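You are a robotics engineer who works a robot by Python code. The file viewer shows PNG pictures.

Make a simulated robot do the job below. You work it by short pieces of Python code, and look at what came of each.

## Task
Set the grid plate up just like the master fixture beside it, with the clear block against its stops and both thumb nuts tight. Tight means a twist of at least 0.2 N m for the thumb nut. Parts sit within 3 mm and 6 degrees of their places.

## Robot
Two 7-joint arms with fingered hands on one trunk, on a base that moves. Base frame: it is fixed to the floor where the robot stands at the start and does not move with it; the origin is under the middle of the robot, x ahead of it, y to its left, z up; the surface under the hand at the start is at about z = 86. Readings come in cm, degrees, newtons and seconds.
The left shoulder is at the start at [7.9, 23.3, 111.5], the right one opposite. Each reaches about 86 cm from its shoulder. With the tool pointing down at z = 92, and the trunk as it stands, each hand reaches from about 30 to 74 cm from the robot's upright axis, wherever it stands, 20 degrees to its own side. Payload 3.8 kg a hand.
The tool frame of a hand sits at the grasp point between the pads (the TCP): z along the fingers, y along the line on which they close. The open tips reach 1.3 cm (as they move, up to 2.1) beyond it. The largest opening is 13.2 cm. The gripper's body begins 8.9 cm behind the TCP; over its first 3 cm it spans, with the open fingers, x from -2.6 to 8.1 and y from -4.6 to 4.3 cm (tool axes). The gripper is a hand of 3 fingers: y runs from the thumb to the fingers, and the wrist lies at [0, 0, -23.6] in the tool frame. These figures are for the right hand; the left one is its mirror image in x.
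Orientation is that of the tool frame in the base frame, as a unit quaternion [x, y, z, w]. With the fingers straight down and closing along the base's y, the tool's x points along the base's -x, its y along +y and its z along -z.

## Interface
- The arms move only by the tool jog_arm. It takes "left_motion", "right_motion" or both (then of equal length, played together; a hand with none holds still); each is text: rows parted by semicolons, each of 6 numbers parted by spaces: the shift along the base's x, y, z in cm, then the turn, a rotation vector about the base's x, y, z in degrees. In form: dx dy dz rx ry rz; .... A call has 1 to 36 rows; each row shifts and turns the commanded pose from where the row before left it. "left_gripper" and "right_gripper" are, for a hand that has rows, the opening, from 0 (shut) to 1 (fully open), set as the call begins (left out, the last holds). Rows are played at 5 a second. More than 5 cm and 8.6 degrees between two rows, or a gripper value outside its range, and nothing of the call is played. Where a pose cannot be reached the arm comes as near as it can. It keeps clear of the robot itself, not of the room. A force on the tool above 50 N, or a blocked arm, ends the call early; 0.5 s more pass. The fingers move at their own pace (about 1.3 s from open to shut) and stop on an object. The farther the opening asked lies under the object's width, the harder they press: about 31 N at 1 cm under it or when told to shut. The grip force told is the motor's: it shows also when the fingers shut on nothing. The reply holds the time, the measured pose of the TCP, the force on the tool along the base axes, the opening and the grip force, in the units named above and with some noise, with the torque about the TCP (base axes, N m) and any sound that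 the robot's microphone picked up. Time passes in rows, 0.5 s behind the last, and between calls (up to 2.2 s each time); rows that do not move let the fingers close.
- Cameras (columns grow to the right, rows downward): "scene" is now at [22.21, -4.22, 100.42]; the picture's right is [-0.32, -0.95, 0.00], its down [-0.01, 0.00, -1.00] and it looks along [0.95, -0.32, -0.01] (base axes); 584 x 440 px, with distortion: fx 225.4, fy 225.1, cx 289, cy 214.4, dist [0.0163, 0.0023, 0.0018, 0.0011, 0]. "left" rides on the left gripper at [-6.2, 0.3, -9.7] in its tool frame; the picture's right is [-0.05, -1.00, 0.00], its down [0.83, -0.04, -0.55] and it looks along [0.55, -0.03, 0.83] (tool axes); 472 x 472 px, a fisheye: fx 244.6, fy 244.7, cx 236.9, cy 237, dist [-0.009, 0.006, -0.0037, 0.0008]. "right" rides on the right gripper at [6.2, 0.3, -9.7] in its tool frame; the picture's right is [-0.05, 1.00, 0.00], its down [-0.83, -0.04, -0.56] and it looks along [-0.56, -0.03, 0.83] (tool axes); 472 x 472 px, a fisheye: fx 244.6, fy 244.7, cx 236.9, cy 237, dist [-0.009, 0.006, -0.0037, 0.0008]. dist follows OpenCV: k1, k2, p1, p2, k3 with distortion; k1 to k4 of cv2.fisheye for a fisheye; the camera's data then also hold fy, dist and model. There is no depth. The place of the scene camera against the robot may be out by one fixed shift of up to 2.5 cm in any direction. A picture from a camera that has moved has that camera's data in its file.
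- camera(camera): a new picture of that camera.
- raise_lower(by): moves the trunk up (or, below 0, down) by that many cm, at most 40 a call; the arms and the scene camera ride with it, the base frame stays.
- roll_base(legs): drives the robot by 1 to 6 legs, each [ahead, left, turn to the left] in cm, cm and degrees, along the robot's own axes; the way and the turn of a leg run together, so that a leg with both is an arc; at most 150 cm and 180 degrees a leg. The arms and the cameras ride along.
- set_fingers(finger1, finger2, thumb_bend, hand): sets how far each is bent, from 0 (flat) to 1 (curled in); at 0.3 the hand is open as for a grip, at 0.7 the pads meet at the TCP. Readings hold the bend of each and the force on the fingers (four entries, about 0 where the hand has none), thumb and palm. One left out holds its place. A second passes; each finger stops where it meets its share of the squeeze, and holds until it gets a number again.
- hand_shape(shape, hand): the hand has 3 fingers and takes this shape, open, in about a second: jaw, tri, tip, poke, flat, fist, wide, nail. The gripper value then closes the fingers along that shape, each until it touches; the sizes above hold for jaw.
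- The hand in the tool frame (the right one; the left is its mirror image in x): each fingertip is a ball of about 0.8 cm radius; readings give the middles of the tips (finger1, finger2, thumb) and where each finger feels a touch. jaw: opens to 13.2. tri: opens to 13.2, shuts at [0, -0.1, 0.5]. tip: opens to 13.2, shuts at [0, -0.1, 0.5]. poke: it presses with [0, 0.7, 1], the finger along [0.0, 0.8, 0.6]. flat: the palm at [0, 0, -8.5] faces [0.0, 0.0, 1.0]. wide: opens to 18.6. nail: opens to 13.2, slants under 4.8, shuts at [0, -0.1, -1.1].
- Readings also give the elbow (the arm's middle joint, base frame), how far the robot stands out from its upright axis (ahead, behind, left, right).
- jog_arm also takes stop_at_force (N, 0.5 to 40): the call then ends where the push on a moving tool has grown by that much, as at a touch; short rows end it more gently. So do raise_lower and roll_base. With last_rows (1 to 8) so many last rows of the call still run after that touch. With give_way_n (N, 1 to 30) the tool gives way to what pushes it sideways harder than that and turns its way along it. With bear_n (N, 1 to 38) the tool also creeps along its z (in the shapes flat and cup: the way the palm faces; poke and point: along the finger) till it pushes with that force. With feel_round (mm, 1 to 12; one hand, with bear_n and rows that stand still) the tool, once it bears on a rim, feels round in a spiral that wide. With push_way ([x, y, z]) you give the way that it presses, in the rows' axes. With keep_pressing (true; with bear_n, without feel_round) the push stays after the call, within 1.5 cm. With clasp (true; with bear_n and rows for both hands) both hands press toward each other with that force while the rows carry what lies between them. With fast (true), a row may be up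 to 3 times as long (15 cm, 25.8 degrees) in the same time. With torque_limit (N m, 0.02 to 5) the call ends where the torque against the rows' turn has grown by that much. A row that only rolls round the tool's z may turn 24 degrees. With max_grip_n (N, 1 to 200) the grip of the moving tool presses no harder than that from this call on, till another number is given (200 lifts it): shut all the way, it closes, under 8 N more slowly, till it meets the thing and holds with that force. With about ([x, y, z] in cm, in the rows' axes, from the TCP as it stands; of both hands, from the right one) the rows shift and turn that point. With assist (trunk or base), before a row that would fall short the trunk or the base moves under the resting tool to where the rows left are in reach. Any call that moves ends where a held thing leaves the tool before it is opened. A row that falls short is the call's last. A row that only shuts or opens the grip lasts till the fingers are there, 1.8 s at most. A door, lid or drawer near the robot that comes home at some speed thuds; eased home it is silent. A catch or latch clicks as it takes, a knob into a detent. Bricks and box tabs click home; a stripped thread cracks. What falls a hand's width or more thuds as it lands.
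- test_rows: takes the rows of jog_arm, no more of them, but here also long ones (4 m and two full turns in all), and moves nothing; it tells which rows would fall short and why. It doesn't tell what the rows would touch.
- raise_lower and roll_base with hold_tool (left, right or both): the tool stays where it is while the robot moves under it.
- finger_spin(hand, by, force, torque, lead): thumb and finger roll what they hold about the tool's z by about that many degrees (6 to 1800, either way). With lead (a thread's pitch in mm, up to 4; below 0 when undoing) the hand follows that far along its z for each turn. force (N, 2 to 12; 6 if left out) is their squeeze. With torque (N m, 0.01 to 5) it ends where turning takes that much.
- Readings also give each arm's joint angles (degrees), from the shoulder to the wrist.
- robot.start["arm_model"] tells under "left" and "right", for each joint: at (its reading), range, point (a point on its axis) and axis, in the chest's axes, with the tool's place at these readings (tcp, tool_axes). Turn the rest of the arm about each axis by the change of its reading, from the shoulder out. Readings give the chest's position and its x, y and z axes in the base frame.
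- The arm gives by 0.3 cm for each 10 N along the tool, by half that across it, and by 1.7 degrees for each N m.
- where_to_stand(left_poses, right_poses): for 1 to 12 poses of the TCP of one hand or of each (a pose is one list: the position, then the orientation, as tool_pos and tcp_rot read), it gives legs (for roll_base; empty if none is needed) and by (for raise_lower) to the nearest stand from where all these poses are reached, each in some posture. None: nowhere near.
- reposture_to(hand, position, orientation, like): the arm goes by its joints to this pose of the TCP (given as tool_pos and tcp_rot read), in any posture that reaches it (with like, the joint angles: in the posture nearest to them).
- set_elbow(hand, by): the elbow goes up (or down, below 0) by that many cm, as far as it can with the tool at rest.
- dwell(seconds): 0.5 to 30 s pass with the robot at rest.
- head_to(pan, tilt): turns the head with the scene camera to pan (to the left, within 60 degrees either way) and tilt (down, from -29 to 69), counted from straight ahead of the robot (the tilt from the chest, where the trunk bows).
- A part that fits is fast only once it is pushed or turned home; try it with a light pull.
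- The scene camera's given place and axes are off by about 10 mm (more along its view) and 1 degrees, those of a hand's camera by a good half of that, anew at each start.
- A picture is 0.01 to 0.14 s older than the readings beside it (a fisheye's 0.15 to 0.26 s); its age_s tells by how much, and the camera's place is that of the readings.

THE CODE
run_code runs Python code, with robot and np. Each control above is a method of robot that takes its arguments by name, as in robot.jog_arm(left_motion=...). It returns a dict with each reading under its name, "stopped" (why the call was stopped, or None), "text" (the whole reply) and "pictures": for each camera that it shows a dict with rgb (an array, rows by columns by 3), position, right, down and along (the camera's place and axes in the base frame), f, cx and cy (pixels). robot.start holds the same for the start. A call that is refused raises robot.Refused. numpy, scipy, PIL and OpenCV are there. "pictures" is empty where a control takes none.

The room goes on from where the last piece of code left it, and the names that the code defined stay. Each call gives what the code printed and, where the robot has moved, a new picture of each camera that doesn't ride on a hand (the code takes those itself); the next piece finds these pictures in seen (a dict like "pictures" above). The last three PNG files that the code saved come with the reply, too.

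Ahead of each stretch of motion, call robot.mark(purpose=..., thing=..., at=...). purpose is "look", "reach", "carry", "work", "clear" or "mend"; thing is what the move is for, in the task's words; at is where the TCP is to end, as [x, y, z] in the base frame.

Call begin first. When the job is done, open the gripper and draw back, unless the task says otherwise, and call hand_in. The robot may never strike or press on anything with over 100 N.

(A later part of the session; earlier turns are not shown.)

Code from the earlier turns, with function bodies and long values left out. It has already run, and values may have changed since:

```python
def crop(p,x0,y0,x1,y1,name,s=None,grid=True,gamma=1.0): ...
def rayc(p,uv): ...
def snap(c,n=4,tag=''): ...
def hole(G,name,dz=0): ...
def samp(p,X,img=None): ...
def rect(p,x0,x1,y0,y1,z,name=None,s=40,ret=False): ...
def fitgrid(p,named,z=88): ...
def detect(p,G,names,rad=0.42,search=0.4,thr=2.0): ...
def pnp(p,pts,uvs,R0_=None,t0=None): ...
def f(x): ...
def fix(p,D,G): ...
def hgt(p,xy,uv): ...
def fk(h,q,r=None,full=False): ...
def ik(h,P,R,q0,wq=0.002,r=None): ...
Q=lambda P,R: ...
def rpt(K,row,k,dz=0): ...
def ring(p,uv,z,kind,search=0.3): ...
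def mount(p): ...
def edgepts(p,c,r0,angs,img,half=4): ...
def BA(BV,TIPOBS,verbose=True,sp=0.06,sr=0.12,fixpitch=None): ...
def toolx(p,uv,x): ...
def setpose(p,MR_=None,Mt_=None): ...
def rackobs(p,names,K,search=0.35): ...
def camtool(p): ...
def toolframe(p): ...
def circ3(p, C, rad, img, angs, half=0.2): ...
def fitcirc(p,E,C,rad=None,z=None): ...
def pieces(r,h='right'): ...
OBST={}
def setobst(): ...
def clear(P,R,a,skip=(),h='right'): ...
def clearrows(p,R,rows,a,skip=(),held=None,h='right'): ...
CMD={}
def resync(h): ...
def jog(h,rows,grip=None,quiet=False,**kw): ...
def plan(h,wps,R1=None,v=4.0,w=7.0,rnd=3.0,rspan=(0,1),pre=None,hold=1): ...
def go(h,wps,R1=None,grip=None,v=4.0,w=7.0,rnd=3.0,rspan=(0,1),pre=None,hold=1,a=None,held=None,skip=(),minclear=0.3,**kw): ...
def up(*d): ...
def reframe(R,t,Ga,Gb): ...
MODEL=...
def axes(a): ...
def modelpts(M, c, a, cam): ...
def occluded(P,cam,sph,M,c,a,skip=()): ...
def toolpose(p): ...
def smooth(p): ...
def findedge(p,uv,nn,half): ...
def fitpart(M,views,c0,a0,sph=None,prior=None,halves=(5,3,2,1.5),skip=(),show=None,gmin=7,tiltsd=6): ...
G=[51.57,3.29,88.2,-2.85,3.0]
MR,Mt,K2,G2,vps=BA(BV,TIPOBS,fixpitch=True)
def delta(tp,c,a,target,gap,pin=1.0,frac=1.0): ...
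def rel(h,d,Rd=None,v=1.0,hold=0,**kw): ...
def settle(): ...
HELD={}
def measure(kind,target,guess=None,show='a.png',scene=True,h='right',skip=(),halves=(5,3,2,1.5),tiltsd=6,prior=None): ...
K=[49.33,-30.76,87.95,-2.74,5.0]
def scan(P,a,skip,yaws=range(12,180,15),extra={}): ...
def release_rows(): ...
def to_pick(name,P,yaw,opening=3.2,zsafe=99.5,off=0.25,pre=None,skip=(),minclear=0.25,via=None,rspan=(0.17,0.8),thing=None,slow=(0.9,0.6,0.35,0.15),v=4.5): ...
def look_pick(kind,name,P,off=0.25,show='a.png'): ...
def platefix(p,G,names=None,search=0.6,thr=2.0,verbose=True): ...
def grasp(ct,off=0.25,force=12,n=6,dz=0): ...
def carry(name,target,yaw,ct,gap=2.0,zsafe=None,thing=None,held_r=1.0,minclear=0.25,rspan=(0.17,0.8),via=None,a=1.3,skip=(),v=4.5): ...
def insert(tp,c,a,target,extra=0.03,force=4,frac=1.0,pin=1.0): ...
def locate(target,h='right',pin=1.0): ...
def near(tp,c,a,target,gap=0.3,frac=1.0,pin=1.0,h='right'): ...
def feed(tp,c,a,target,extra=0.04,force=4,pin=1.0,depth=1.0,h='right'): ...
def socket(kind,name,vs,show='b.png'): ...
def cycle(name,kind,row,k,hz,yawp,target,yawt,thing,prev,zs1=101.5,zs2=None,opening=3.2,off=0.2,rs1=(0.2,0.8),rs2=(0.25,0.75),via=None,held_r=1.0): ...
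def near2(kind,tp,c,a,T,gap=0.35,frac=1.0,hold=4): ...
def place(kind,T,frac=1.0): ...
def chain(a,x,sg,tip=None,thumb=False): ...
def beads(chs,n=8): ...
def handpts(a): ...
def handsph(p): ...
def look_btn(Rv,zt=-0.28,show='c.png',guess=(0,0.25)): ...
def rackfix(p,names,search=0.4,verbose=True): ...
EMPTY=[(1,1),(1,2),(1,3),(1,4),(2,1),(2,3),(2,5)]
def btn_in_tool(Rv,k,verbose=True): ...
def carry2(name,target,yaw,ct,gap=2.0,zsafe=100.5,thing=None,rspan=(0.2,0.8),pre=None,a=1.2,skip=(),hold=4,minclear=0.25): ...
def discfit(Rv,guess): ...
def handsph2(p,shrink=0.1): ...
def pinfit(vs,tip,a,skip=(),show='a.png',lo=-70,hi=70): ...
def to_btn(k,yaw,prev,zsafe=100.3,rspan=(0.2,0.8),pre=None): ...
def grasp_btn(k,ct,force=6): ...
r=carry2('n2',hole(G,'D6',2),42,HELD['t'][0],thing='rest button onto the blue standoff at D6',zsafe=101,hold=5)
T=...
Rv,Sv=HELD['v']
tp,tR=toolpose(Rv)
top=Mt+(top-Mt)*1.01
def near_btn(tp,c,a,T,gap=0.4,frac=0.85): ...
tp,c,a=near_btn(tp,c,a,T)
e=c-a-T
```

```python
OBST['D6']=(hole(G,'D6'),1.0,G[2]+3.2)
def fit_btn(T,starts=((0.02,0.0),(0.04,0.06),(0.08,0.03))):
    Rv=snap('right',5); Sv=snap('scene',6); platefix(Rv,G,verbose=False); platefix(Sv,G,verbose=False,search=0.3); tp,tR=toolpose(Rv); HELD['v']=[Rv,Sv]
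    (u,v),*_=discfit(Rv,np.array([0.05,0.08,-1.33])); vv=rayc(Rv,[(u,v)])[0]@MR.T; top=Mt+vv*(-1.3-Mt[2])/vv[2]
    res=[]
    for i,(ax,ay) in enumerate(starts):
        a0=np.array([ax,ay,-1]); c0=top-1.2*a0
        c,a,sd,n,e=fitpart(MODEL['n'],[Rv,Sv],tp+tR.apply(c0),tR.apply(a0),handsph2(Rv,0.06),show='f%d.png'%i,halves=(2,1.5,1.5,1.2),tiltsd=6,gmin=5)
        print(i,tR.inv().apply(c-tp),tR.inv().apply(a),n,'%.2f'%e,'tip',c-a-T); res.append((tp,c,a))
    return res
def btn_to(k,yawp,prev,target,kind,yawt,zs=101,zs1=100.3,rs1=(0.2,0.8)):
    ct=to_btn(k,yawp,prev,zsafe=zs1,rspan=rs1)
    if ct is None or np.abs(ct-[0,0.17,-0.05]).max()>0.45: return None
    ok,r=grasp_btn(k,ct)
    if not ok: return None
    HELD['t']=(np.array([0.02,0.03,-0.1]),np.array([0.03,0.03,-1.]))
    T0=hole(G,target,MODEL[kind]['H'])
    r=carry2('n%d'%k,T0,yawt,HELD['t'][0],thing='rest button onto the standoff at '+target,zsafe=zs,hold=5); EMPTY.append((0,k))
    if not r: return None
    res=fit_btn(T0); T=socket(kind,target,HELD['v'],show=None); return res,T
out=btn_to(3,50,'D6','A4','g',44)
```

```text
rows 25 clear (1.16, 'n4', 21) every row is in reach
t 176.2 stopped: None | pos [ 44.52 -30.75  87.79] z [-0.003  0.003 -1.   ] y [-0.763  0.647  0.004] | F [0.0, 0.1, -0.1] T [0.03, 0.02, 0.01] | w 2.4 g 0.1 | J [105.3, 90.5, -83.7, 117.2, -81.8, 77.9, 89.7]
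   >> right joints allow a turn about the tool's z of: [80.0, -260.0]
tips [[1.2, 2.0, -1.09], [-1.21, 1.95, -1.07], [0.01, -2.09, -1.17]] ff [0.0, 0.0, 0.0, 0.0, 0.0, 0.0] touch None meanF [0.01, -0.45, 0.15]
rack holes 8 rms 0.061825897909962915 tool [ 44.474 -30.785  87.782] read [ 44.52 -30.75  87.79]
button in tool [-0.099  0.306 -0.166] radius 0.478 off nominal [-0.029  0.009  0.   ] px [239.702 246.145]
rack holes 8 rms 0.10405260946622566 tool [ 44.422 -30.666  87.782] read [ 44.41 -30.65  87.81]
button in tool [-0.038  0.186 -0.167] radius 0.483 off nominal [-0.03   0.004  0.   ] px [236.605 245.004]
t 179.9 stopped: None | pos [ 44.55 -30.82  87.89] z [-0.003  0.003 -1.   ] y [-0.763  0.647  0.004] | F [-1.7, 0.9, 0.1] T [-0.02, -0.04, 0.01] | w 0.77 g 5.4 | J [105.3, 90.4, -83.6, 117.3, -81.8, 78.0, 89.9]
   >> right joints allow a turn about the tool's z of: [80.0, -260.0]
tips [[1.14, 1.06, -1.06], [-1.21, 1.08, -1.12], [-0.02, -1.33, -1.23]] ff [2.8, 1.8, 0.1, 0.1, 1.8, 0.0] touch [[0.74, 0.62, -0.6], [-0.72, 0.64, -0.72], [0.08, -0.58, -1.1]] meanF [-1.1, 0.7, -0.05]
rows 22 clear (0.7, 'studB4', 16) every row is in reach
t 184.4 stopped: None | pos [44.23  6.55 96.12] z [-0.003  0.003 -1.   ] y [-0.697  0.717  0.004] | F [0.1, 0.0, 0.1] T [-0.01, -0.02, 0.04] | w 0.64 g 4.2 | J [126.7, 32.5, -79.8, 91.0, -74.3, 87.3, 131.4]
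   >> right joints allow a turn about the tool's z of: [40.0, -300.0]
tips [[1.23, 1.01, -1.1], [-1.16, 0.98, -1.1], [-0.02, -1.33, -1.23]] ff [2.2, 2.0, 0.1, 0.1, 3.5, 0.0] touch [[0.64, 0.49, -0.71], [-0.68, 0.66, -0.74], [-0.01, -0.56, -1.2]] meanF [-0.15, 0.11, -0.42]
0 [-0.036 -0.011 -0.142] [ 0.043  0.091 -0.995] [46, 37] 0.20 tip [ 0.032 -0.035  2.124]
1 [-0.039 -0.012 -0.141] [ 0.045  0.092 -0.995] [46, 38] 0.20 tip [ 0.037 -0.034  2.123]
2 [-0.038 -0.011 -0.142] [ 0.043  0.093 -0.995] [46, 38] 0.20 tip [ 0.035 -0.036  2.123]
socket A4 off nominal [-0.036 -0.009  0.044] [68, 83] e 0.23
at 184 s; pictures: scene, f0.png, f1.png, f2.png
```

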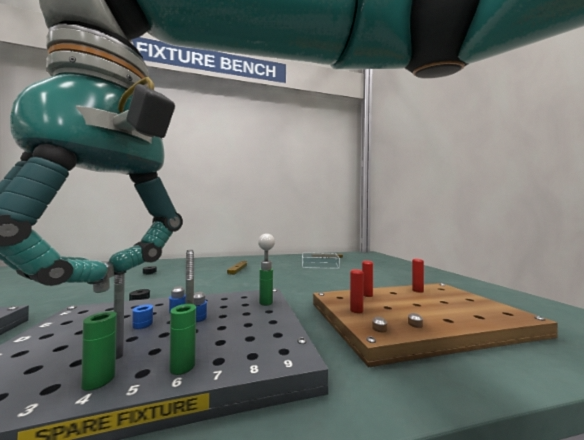

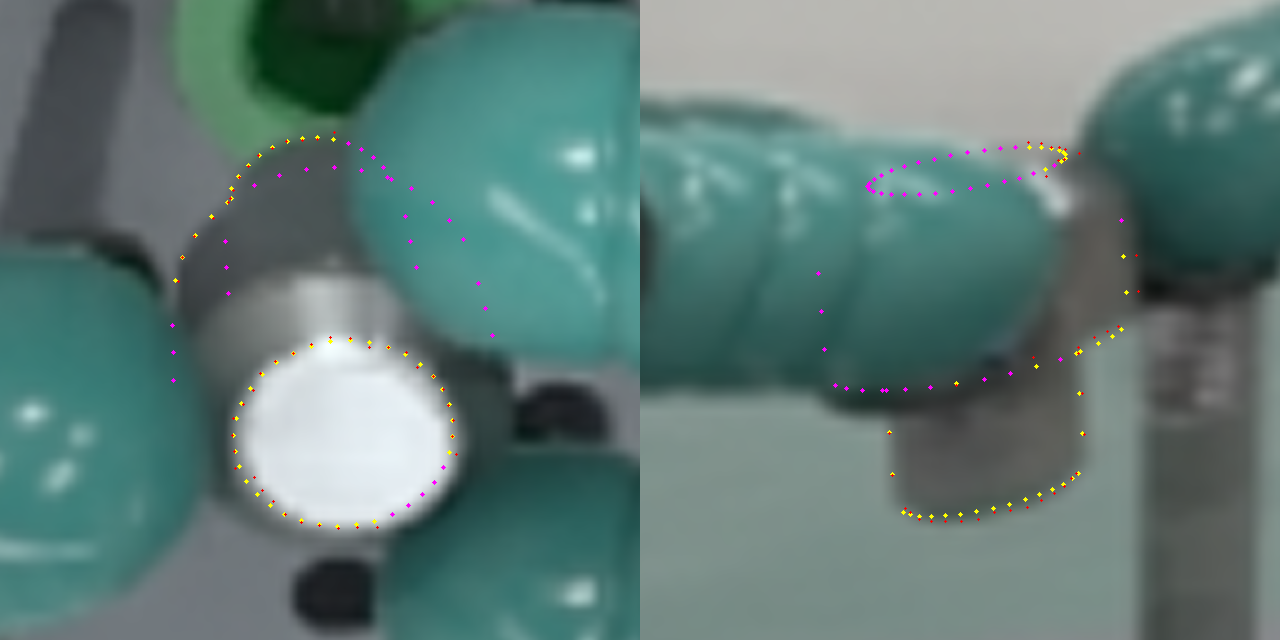

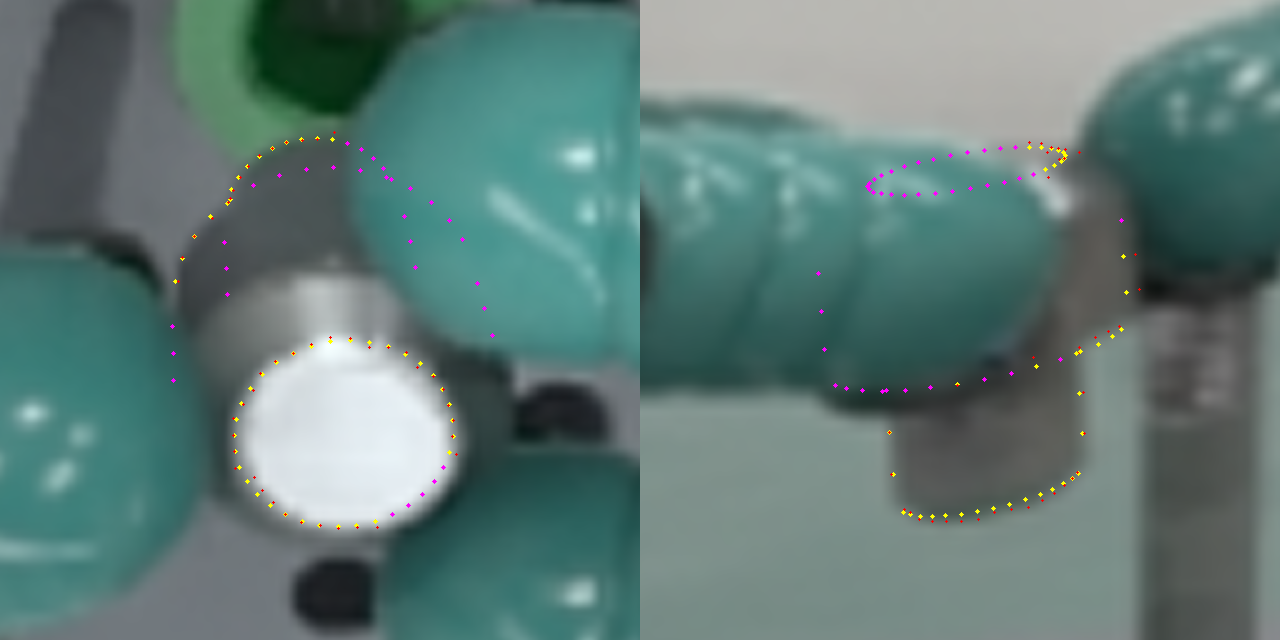

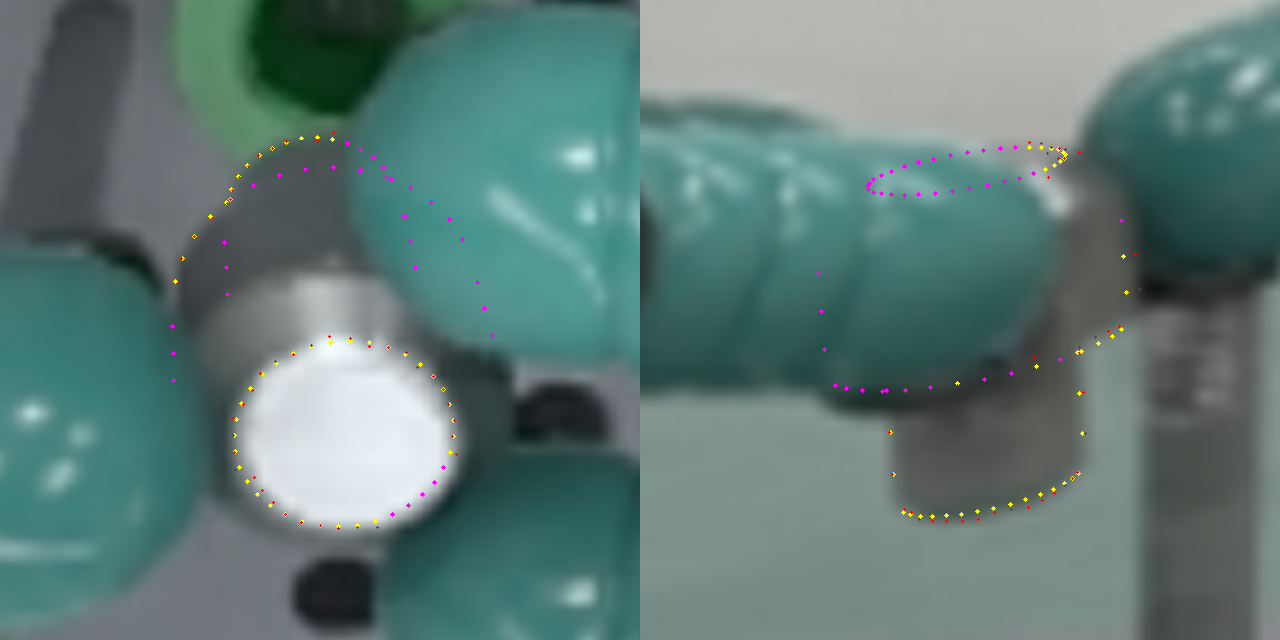

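```python
def finish_btn(out,i=0):
    res,T=out; tp,c,a=res[i]; tR=toolpose(HELD['v'][0])[1]; HELD['t']=(tR.inv().apply(c-tp),tR.inv().apply(a))
    tp,c,a=near_btn(tp,c,a,T); e=c-a-T
    if np.hypot(*e[:2])<0.24 and e[2]>0.1:
        ok=feed(tp,c,a,T,force=2.5); locate(T); crop(HELD['v'][0],150,170,330,300,'a.png',s=5); return ok
    return False
print(finish_btn(out))
```

```text
clear (0.65, 'studB4', 4)
tips [[1.23, 1.01, -1.1], [-1.16, 0.98, -1.1], [-0.02, -1.33, -1.23]] ff [2.3, 2.0, 0.0, 0.0, 3.4, 0.1] touch [[0.56, 0.5, -0.81], [-0.7, 0.62, -0.84], [-0.01, -0.58, -1.24]] meanF [-0.08, 0.35, 0.01]
holes 27 tool [44.251  6.534 94.29 ] tilt [-0.98   0.184] PIN TIP - target [ 0.12  -0.107  0.23 ]
t 188.9 stopped: None | pos [44.21  6.62 93.04] z [-0.072  0.034 -0.997] y [-0.692  0.718  0.074] | F [0.3, -0.3, -0.6] T [0.01, -0.01, -0.03] | w 0.64 g 4.3 | J [122.6, 32.1, -80.2, 89.6, -73.9, 85.1, 129.1]
   >> right joints allow a turn about the tool's z of: [90.0, -300.0]
tips [[1.23, 1.01, -1.1], [-1.16, 0.98, -1.1], [-0.03, -1.33, -1.22]] ff [2.3, 2.1, 0.1, 0.0, 3.4, 0.0] touch [[0.59, 0.49, -0.76], [-0.75, 0.65, -0.81], [0.09, -0.59, -1.21]] meanF [-0.23, 0.05, -0.37]
sank 1.18 of 1.23
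holes 22 tool [44.114  6.709 93.178] tilt [-0.995  0.218] PIN TIP - target [-0.018  0.068 -0.883]
True
at 189 s; pictures: scene, a.png
```

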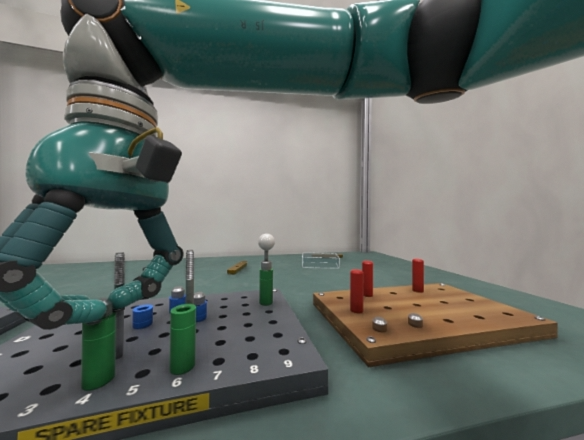

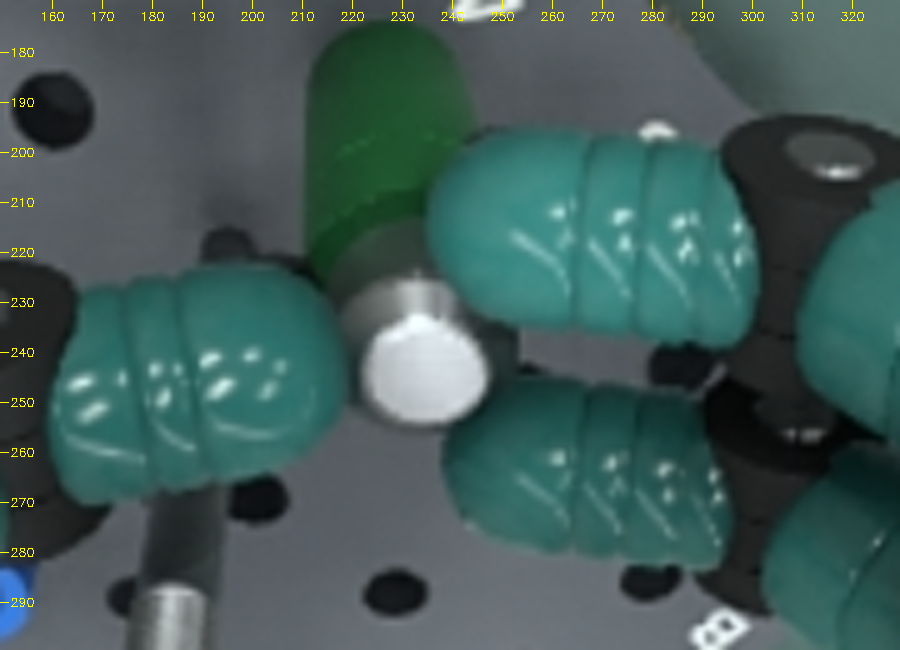

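```python
OBST['A4']=(hole(G,'A4'),1.0,G[2]+6.2)
def to_btn(k,yaw,prev,zsafe=100.3,rspan=(0.2,0.8),pre=None):
    P=rpt(K,0,k,-0.08)+np.array([-0.02,0.13,0])
    r=to_pick('n%d'%k,P,yaw,opening=2.4,off=0.17,skip=[prev],thing='rest button',zsafe=zsafe,rspan=rspan,pre=up(-0.06,0,0.05,0.4,0.9) if pre is None else pre,via=[(46,-15,zsafe)])
    if not r: return None
    pieces(r); Rv=snap('right',5); crop(Rv,130,150,350,310,'c.png',s=4); return btn_in_tool(Rv,k)
out=btn_to(4,50,'A4','A6','g',41,zs=101)
```

```text
rows 25 clear (0.72, 'studB4', 0) every row is in reach
t 195.1 stopped: None | pos [ 44.73 -25.6   87.68] z [ 0.     0.004 -1.   ] y [-0.764  0.645  0.003] | F [-0.8, 0.4, 1.0] T [-0.01, 0.06, 0.01] | w 2.26 g 0.1 | J [102.4, 82.7, -78.7, 118.1, -84.2, 80.1, 98.6]
   >> right joints allow a turn about the tool's z of: [70.0, -270.0]
tips [[1.18, 2.02, -1.1], [-1.16, 1.96, -1.07], [0.01, -2.11, -1.2]] ff [1.1, 0.0, 0.0, 0.0, 0.1, 0.1] touch [[1.3, 1.62, -0.32], None, None] meanF [-0.37, 0.12, 1.37]
rack holes 6 rms 0.057800179737824066 tool [ 44.688 -25.683  87.727] read [ 44.73 -25.6   87.68]
button in tool [-0.031  0.217 -0.222] radius 0.484 off nominal [-0.031  0.006  0.   ] px [237.311 245.701]
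t 197.1 stopped: None | pos [ 44.76 -25.59  87.68] z [ 0.     0.004 -1.   ] y [-0.764  0.645  0.003] | F [0.6, 1.0, 1.1] T [-0.02, 0.01, 0.02] | w 0.94 g 2.8 | J [102.4, 82.7, -78.7, 118.1, -84.2, 80.1, 98.7]
   >> right joints allow a turn about the tool's z of: [70.0, -270.0]
tips [[1.23, 1.56, -1.23], [-1.21, 1.0, -1.1], [0.02, -1.32, -1.2]] ff [0.0, 1.8, 0.1, 0.0, 1.6, 0.0] touch [None, [-0.72, 0.58, -1.03], [0.01, -0.53, -1.24]] meanF [0.24, 0.28, 0.53]
at 197 s; pictures: scene, c.png, b.png
```

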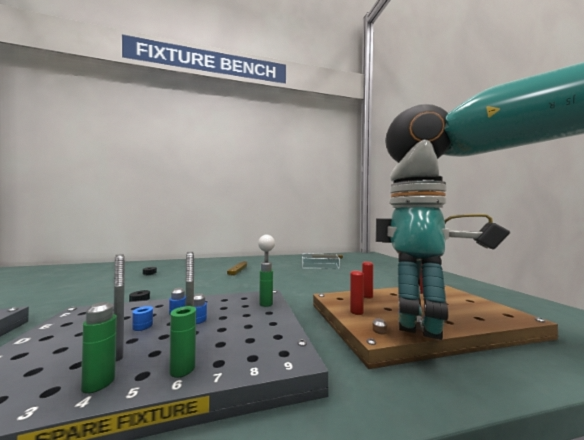

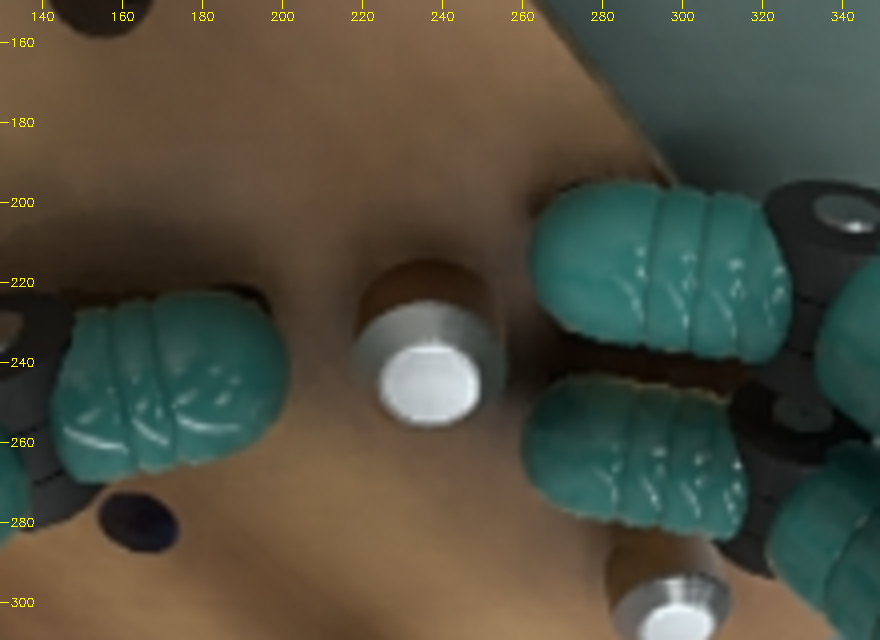

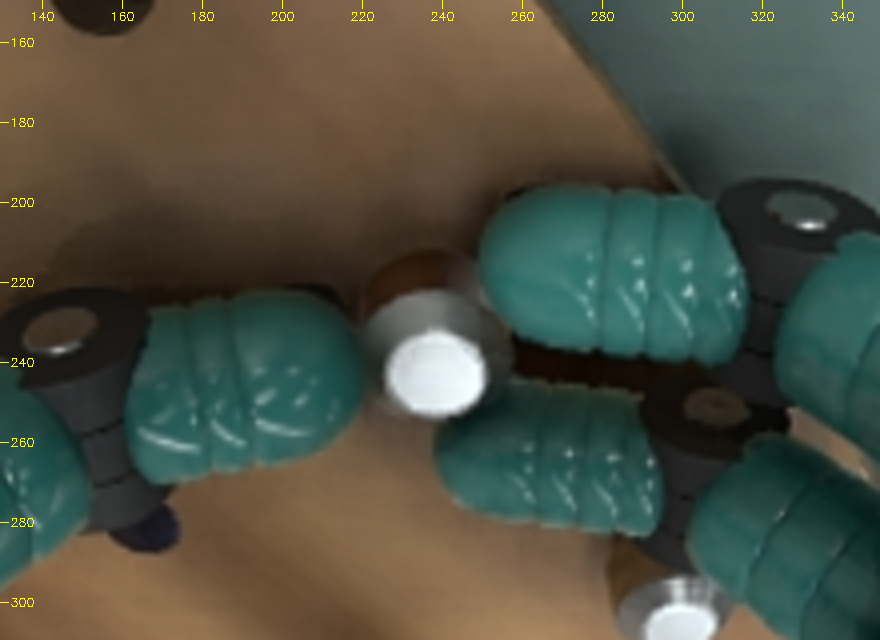

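```python
r=jog('right',np.r_[up(0.08),np.zeros((5,6))],grip=0,max_grip_n=6); pieces(r)
Rv=snap('right',5); crop(Rv,130,150,350,310,'b.png',s=4)
```

```text
t 198.4 stopped: None | pos [ 44.68 -25.51  87.73] z [ 0.002  0.005 -1.   ] y [-0.764  0.645  0.002] | F [0.1, 0.0, 1.0] T [-0.01, -0.01, 0.02] | w 0.92 g 2.8 | J [102.5, 82.7, -78.6, 118.2, -84.1, 80.2, 98.7]
   >> right joints allow a turn about the tool's z of: [70.0, -270.0]
tips [[1.23, 1.56, -1.23], [-1.21, 0.83, -1.11], [0.02, -1.32, -1.2]] ff [0.1, 1.2, 0.0, 0.1, 1.3, 0.0] touch [None, [-0.6, 0.6, -1.15], [0.03, -0.51, -1.24]] meanF [0.56, 0.16, 0.13]
at 198 s; pictures: scene, b.png
```

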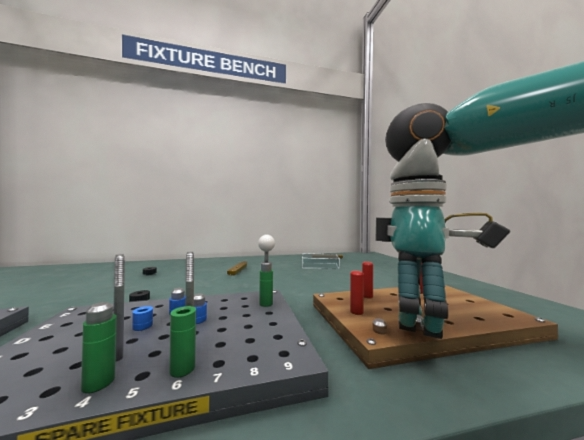

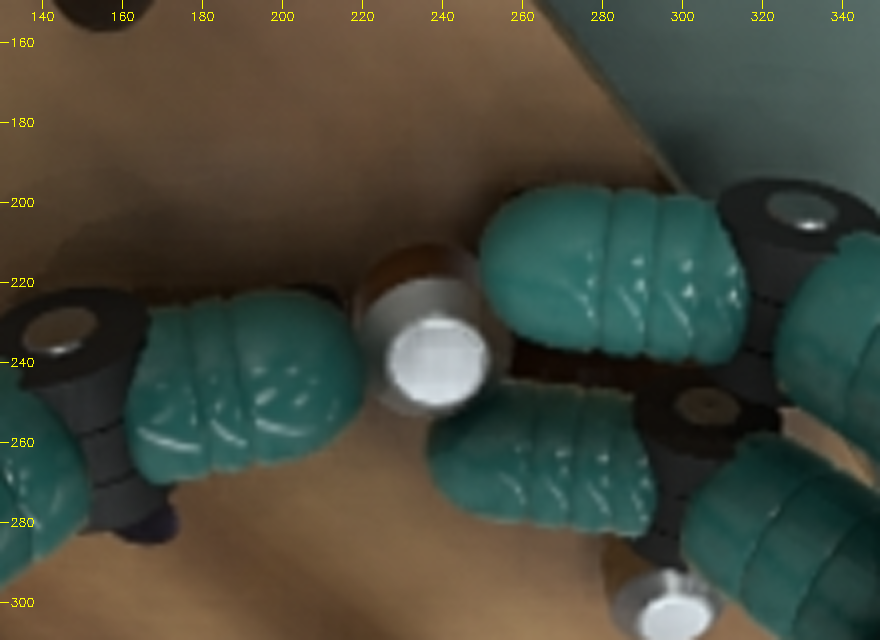

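```python
robot.mark(purpose="mend", thing="rest button", at=[44.7,-25.55,87.8])
r=jog('right',np.zeros((3,6)),grip=2.2/13.2); pieces(r)
ct=btn_in_tool(snap('right',5),4)
def grasp_btn(k,ct,force=6):
    R=CMD['right'][1]; want=np.array([0.0,0.17,-0.12]); d=R.apply(ct-want)
    if abs(ct[0]-want[0])>0.08 or np.linalg.norm(d)>0.2 or ct[2]<-0.2:
        jog('right',np.r_[[np.r_[d/2,0,0,0]]*2,np.zeros((3,6))],quiet=True); ct=btn_in_tool(snap('right',5),k); d=R.apply(ct-want)*0.7
    d[2]=max(d[2],-0.05)
    r=jog('right',np.r_[[np.r_[d,0,0,0]],np.zeros((7,6))],grip=0,max_grip_n=force); pieces(r)
    Rv=snap('right',5); crop(Rv,130,150,350,310,'b.png',s=4)
    ff=r['right_finger forces']; return min(ff[0],ff[1],ff[4])>1.2,r
robot.mark(purpose="reach", thing="rest button", at=[44.7,-25.55,87.8])
ok,r=grasp_btn(4,ct); print(ok)
def btn_rest(k,target,kind,yawt,zs=101,rspan=(0.2,0.8)):
    HELD['t']=(np.array([0.02,0.03,-0.1]),np.array([0.03,0.03,-1.]))
    T0=hole(G,target,MODEL[kind]['H'])
    r=carry2('n%d'%k,T0,yawt,HELD['t'][0],thing='rest button onto the standoff at '+target,zsafe=zs,hold=5,rspan=rspan); EMPTY.append((0,k))
    if not r: return None
    res=fit_btn(T0); T=socket(kind,target,HELD['v'],show=None); return res,T
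if ok: out=btn_rest(4,'A6','g',41)
```

```text
t 199.8 stopped: None | pos [ 44.67 -25.51  87.72] z [ 0.002  0.005 -1.   ] y [-0.764  0.645  0.002] | F [0.3, 0.1, -0.1] T [-0.01, 0.08, 0.02] | w 2.08 g 0.0 | J [102.5, 82.7, -78.6, 118.2, -84.2, 80.2, 98.7]
   >> right joints allow a turn about the tool's z of: [70.0, -270.0]
tips [[1.19, 1.9, -1.12], [-1.28, 1.87, -1.08], [0.0, -2.03, -1.14]] ff [0.1, 0.1, 0.1, 0.1, 0.0, 0.0] touch None meanF [0.27, 0.17, 0.03]
rack holes 7 rms 0.31289153610059595 tool [ 44.671 -25.642  87.814] read [ 44.67 -25.51  87.72]
button in tool [ 0.081  0.174 -0.135] radius 0.486 off nominal [-0.088 -0.066  0.   ] px [236.114 242.162]
rack holes 7 rms 0.20663559255971525 tool [ 44.657 -25.712  87.937] read [ 44.72 -25.7   87.99]
button in tool [ 0.019  0.214 -0.013] radius 0.484 off nominal [-0.094 -0.062  0.   ] px [237.183 241.688]
t 203.5 stopped: None | pos [ 44.72 -25.68  87.87] z [ 0.002  0.005 -1.   ] y [-0.764  0.645  0.002] | F [0.4, 0.8, 0.6] T [-0.04, -0.01, -0.01] | w 0.65 g 4.6 | J [102.5, 82.8, -78.5, 118.4, -84.1, 80.2, 98.8]
   >> right joints allow a turn about the tool's z of: [70.0, -270.0]
tips [[1.18, 1.06, -1.06], [-1.21, 0.99, -1.07], [-0.04, -1.35, -1.19]] ff [2.4, 3.1, 0.0, 0.0, 3.4, 0.0] touch [[0.72, 0.54, -0.58], [-0.73, 0.54, -0.66], [-0.05, -0.7, -1.14]] meanF [0.08, 0.8, 0.36]
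True
rows 20 clear (0.82, 'studB6', 14) every row is in reach
t 207.6 stopped: None | pos [44.16  0.62 96.25] z [ 0.     0.011 -1.   ] y [-0.653  0.758  0.008] | F [-0.5, -0.1, -0.6] T [0.0, -0.02, 0.0] | w 0.61 g 4.8 | J [125.3, 43.2, -79.8, 101.0, -74.0, 86.6, 133.8]
   >> right joints allow a turn about the tool's z of: [40.0, -300.0]
tips [[1.24, 1.01, -1.02], [-1.21, 0.99, -1.07], [0.05, -1.36, -1.23]] ff [2.2, 2.6, 0.0, 0.1, 3.5, 0.0] touch [[0.61, 0.5, -0.8], [-0.64, 0.46, -0.73], [0.05, -0.58, -1.1]] meanF [0.04, 0.08, -0.04]
0 [-0.039 -0.025 -0.001] [ 0.033  0.114 -0.993] [52, 30] 0.24 tip [ 0.337 -0.035  2.005]
1 [-0.042 -0.031  0.006] [ 0.036  0.116 -0.993] [51, 37] 0.19 tip [ 0.346 -0.037  1.998]
2 [-0.057  0.069  0.005] [ 0.046  0.041 -0.998] [40, 25] 0.29 tip [0.251 0.113 1.995]
socket A6 off nominal [-0.036 -0.038  0.038] [72, 87] e 0.20
at 208 s; pictures: scene, f0.png, f1.png, f2.png
```

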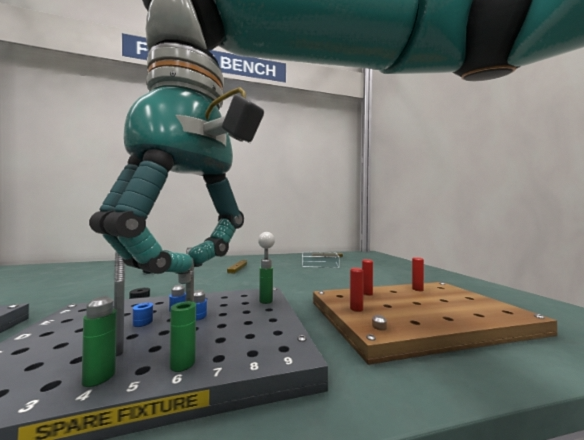

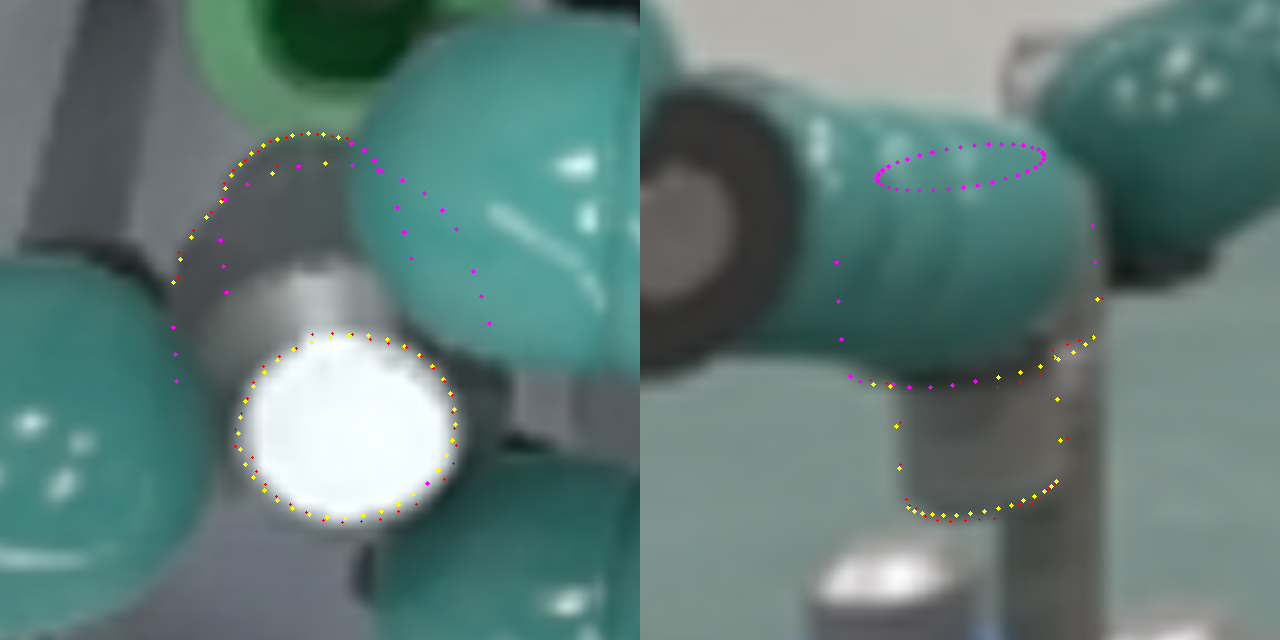

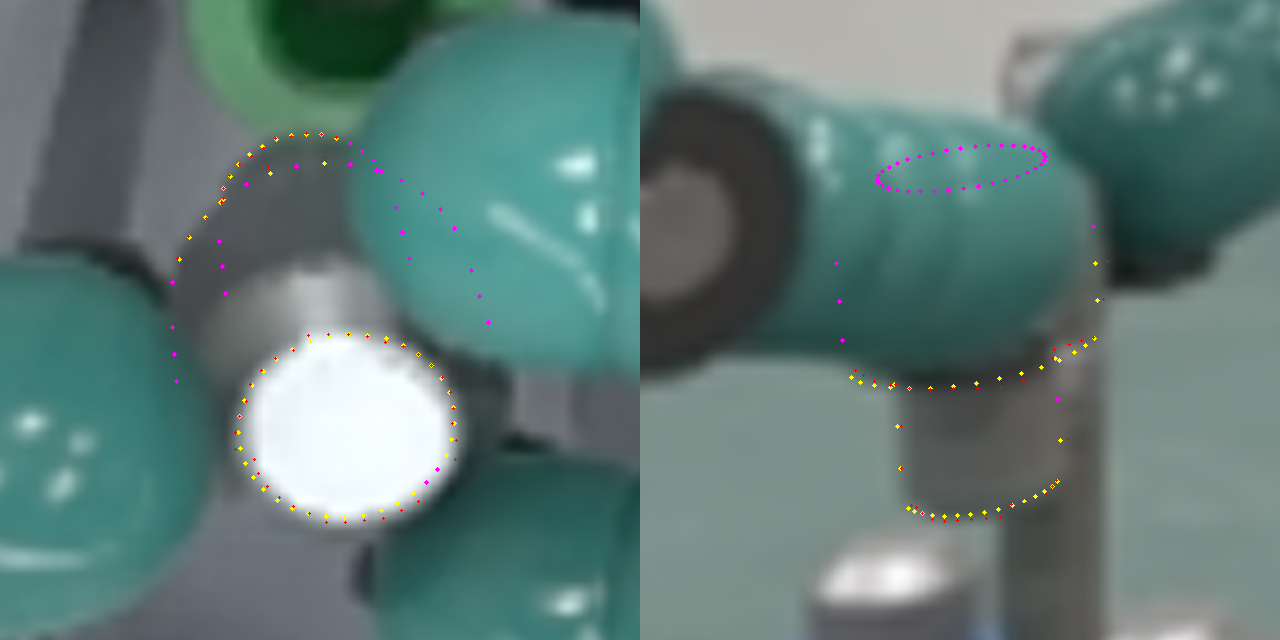

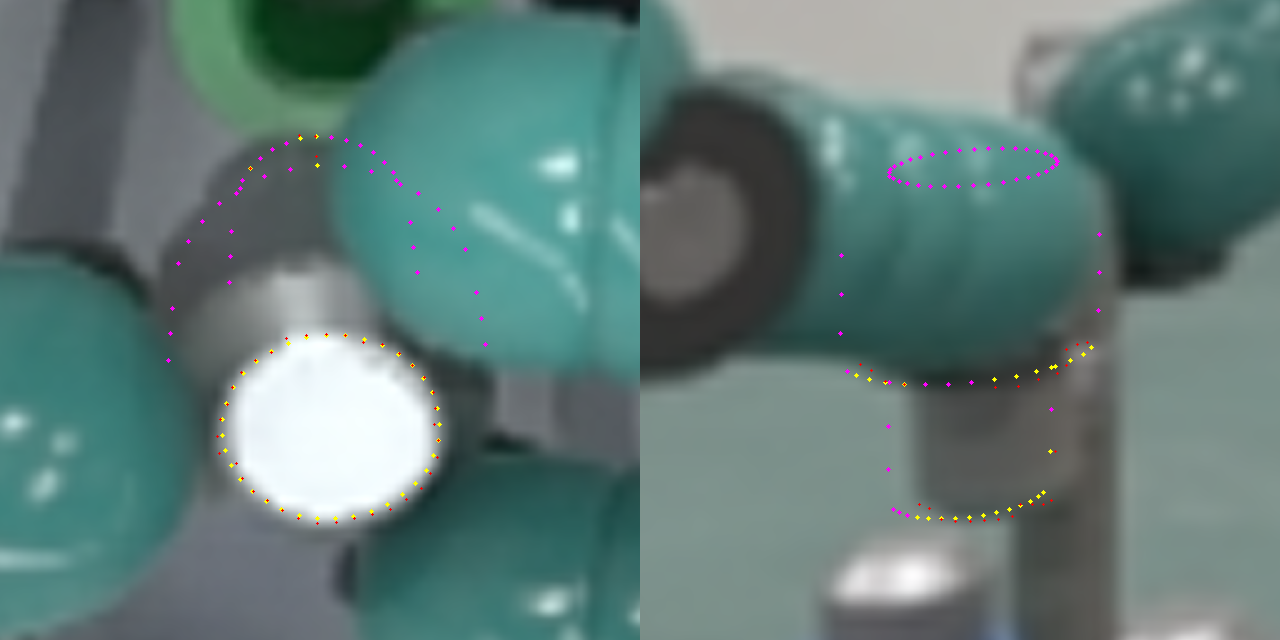

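```python
print(finish_btn(out,1))
```

```text
clear (0.82, 'studB6', 0)
tips [[1.24, 1.01, -1.02], [-1.21, 0.99, -1.07], [0.05, -1.36, -1.23]] ff [2.1, 2.5, 0.1, 0.0, 3.6, 0.0] touch [[0.72, 0.53, -0.82], [-0.67, 0.59, -0.65], [-0.02, -0.65, -1.11]] meanF [0.29, 0.16, -0.43]
holes 23 tool [43.513  0.733 94.531] tilt [-0.82   0.684] PIN TIP - target [-0.315  0.096  0.321]
False
at 210 s; pictures: scene
```

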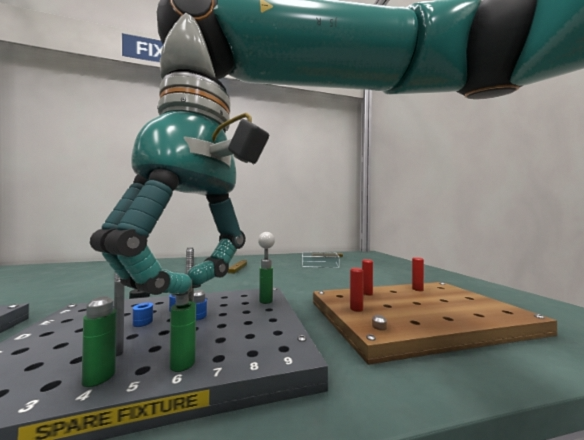

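```python
T=out[1]; tp,c,a=locate(T)
tp,c,a=near_btn(tp,c,a,T,gap=0.3,frac=0); e=c-a-T
if np.hypot(*e[:2])<0.2 and e[2]>0.1:
    print(feed(tp,c,a,T,force=2.5)); locate(T); crop(HELD['v'][0],150,170,330,300,'a.png',s=5)
```

```text
holes 23 tool [43.514  0.736 94.536] tilt [-0.806  0.693] PIN TIP - target [-0.314  0.099  0.326]
clear (0.87, 'studB6', 0)
tips [[1.24, 1.01, -1.02], [-1.21, 0.99, -1.07], [0.05, -1.36, -1.23]] ff [2.0, 2.5, 0.0, 0.2, 3.5, 0.0] touch [[0.74, 0.45, -0.79], [-0.72, 0.47, -0.67], [0.01, -0.58, -1.14]] meanF [-0.16, -0.16, -0.21]
holes 22 tool [43.793  0.56  94.446] tilt [-0.849  0.675] PIN TIP - target [-0.035 -0.076  0.236]
t 213.0 stopped: None | pos [44.1   0.55 93.08] z [-0.084  0.054 -0.995] y [-0.651  0.753  0.096] | F [0.4, -0.2, -0.4] T [0.0, 0.0, 0.0] | w 0.61 g 4.0 | J [120.6, 43.4, -79.9, 99.4, -73.1, 84.1, 130.6]
   >> right joints allow a turn about the tool's z of: [40.0, -300.0]
tips [[1.24, 1.01, -1.02], [-1.21, 0.99, -1.07], [0.05, -1.36, -1.23]] ff [2.4, 2.5, 0.0, 0.0, 3.5, 0.0] touch [[0.71, 0.43, -0.61], [-0.68, 0.47, -0.72], [0.06, -0.59, -1.11]] meanF [0.04, -0.49, 0.2]
sank 1.28 of 1.24
True
holes 22 tool [44.022  0.626 93.208] tilt [-0.863  0.697] PIN TIP - target [ 0.195 -0.011 -1.002]
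at 213 s; pictures: scene, a.png
```

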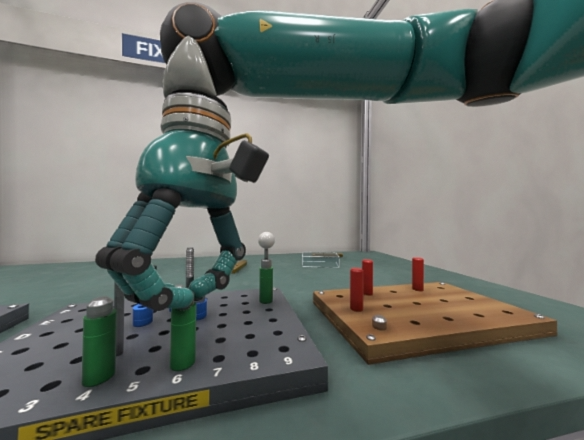

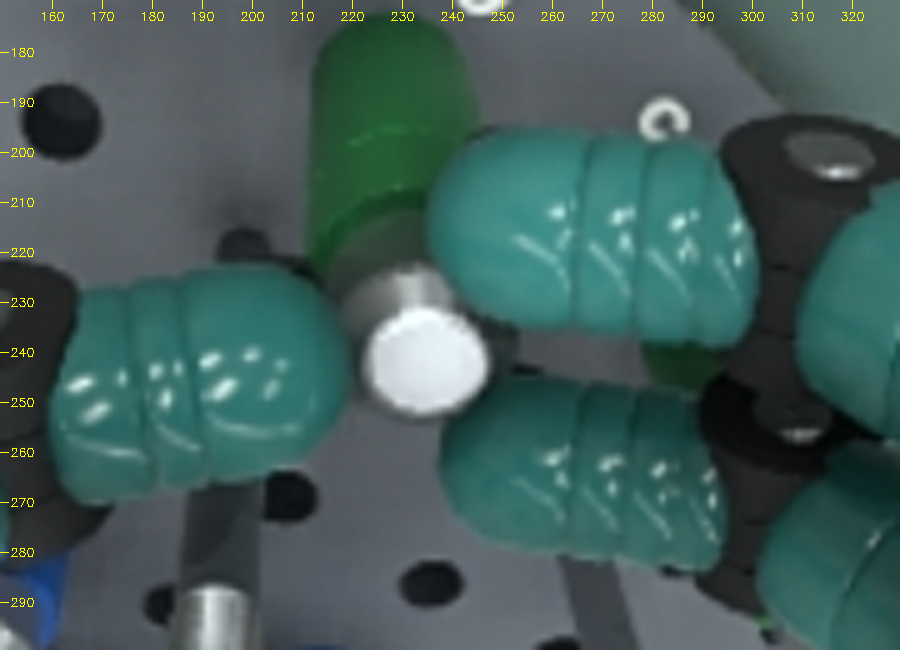

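```python
OBST['A6']=(hole(G,'A6'),1.0,G[2]+6.2)
def to_btn(k,yaw,prev,zsafe=100.3,rspan=(0.2,0.8),pre=None):
    P=rpt(K,0,k,0.0)+np.array([-0.02,0.1,0])
    r=to_pick('n%d'%k,P,yaw,opening=2.4,off=0.17,skip=[prev],thing='rest button',zsafe=zsafe,rspan=rspan,pre=up(0,0,0.05,0.4,0.9) if pre is None else pre,via=[(44.5,-12,zsafe)])
    if not r: return None
    pieces(r); Rv=snap('right',5); crop(Rv,130,150,350,310,'c.png',s=4); return btn_in_tool(Rv,k)
ct=to_btn(5,132,'A6',zsafe=100.5,rspan=(0.18,0.78))
if ct is not None and np.abs(ct-[0,0.17,-0.05]).max()<0.45:
    ok,r=grasp_btn(5,ct); print(ok)
    if ok: out=btn_rest(5,'D4','b',132,zs=101.3)
```

```text
rows 35 clear (0.86, 'studB6', 0) every row is in reach
t 221.0 stopped: None | pos [ 45.07 -20.33  87.86] z [-0.01  -0.002 -1.   ] y [-0.748 -0.664  0.009] | F [-0.3, 0.0, 0.7] T [0.0, -0.01, -0.03] | w 2.29 g 0.1 | J [98.7, 73.2, -70.3, 116.9, -86.4, 86.5, 24.7]
   >> right joints allow a turn about the tool's z of: [140.0, -190.0]
tips [[1.2, 2.05, -1.06], [-1.2, 1.91, -1.12], [-0.06, -2.22, -1.22]] ff [0.0, 0.1, 0.0, 0.0, 0.0, 0.0] touch None meanF [0.12, 0.17, 0.17]
rack holes 4 rms 0.08599649198221518 tool [ 45.004 -20.505  87.893] read [ 45.07 -20.33  87.86]
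button in tool [-0.09   0.162 -0.056] radius 0.485 off nominal [ 0.01  -0.013  0.   ] px [236.121 244.613]
rack holes 4 rms 0.03683817888716361 tool [ 44.857 -20.541  87.838] read [ 44.94 -20.44  87.97]
button in tool [-0.016  0.03  -0.112] radius 0.490 off nominal [ 0.011 -0.016  0.   ] px [232.749 243.983]
t 224.5 stopped: None | pos [ 44.93 -20.36  87.84] z [-0.01  -0.002 -1.   ] y [-0.748 -0.664  0.009] | F [-0.6, 0.5, 1.2] T [0.0, 0.0, -0.03] | w 0.69 g 5.4 | J [98.6, 73.1, -70.3, 116.9, -86.5, 86.5, 24.8]
   >> right joints allow a turn about the tool's z of: [140.0, -190.0]
tips [[1.25, 1.04, -1.07], [-1.25, 1.09, -1.1], [-0.01, -1.39, -1.12]] ff [2.6, 3.2, 0.1, 0.0, 4.0, 0.0] touch [[0.69, 0.49, -0.7], [-0.77, 0.52, -0.59], [0.03, -0.71, -1.1]] meanF [-0.28, 0.09, 0.6]
True
rows 21 clear (1.53, 'studB4', 15) every row is in reach
t 228.8 stopped: None | pos [53.4   6.04 92.82] z [-0.01  -0.002 -1.   ] y [-0.748 -0.664  0.009] | F [-0.4, -1.8, 0.2] T [-0.02, 0.01, -0.01] | w 0.61 g 6.1 | J [117.9, 25.4, -73.4, 68.4, -85.1, 93.6, 27.0]
   >> right joints allow a turn about the tool's z of: [140.0, -190.0]
tips [[1.25, 1.04, -1.07], [-1.23, 1.01, -1.12], [0.04, -1.32, -1.25]] ff [2.3, 2.8, 0.0, 0.0, 3.8, 0.1] touch [[0.77, 0.51, -0.82], [-0.55, 0.59, -0.74], [-0.14, -0.65, -1.09]] meanF [0.01, 0.04, -0.15]
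0 [-0.017  0.043 -0.063] [-0.009  0.053 -0.999] [52, 29] 0.32 tip [ 0.129 -0.042  1.759]
1 [-0.017  0.042 -0.062] [-0.01   0.053 -0.999] [52, 29] 0.31 tip [ 0.13  -0.041  1.757]
2 [-0.09   0.133 -0.059] [ 0.042 -0.016 -0.999] [39, 32] 0.15 tip [-0.072 -0.054  1.756]
socket D4 off nominal [-0.031  0.032  0.035] [41, 54] e 0.15
at 229 s; pictures: scene, f0.png, f1.png, f2.png
```

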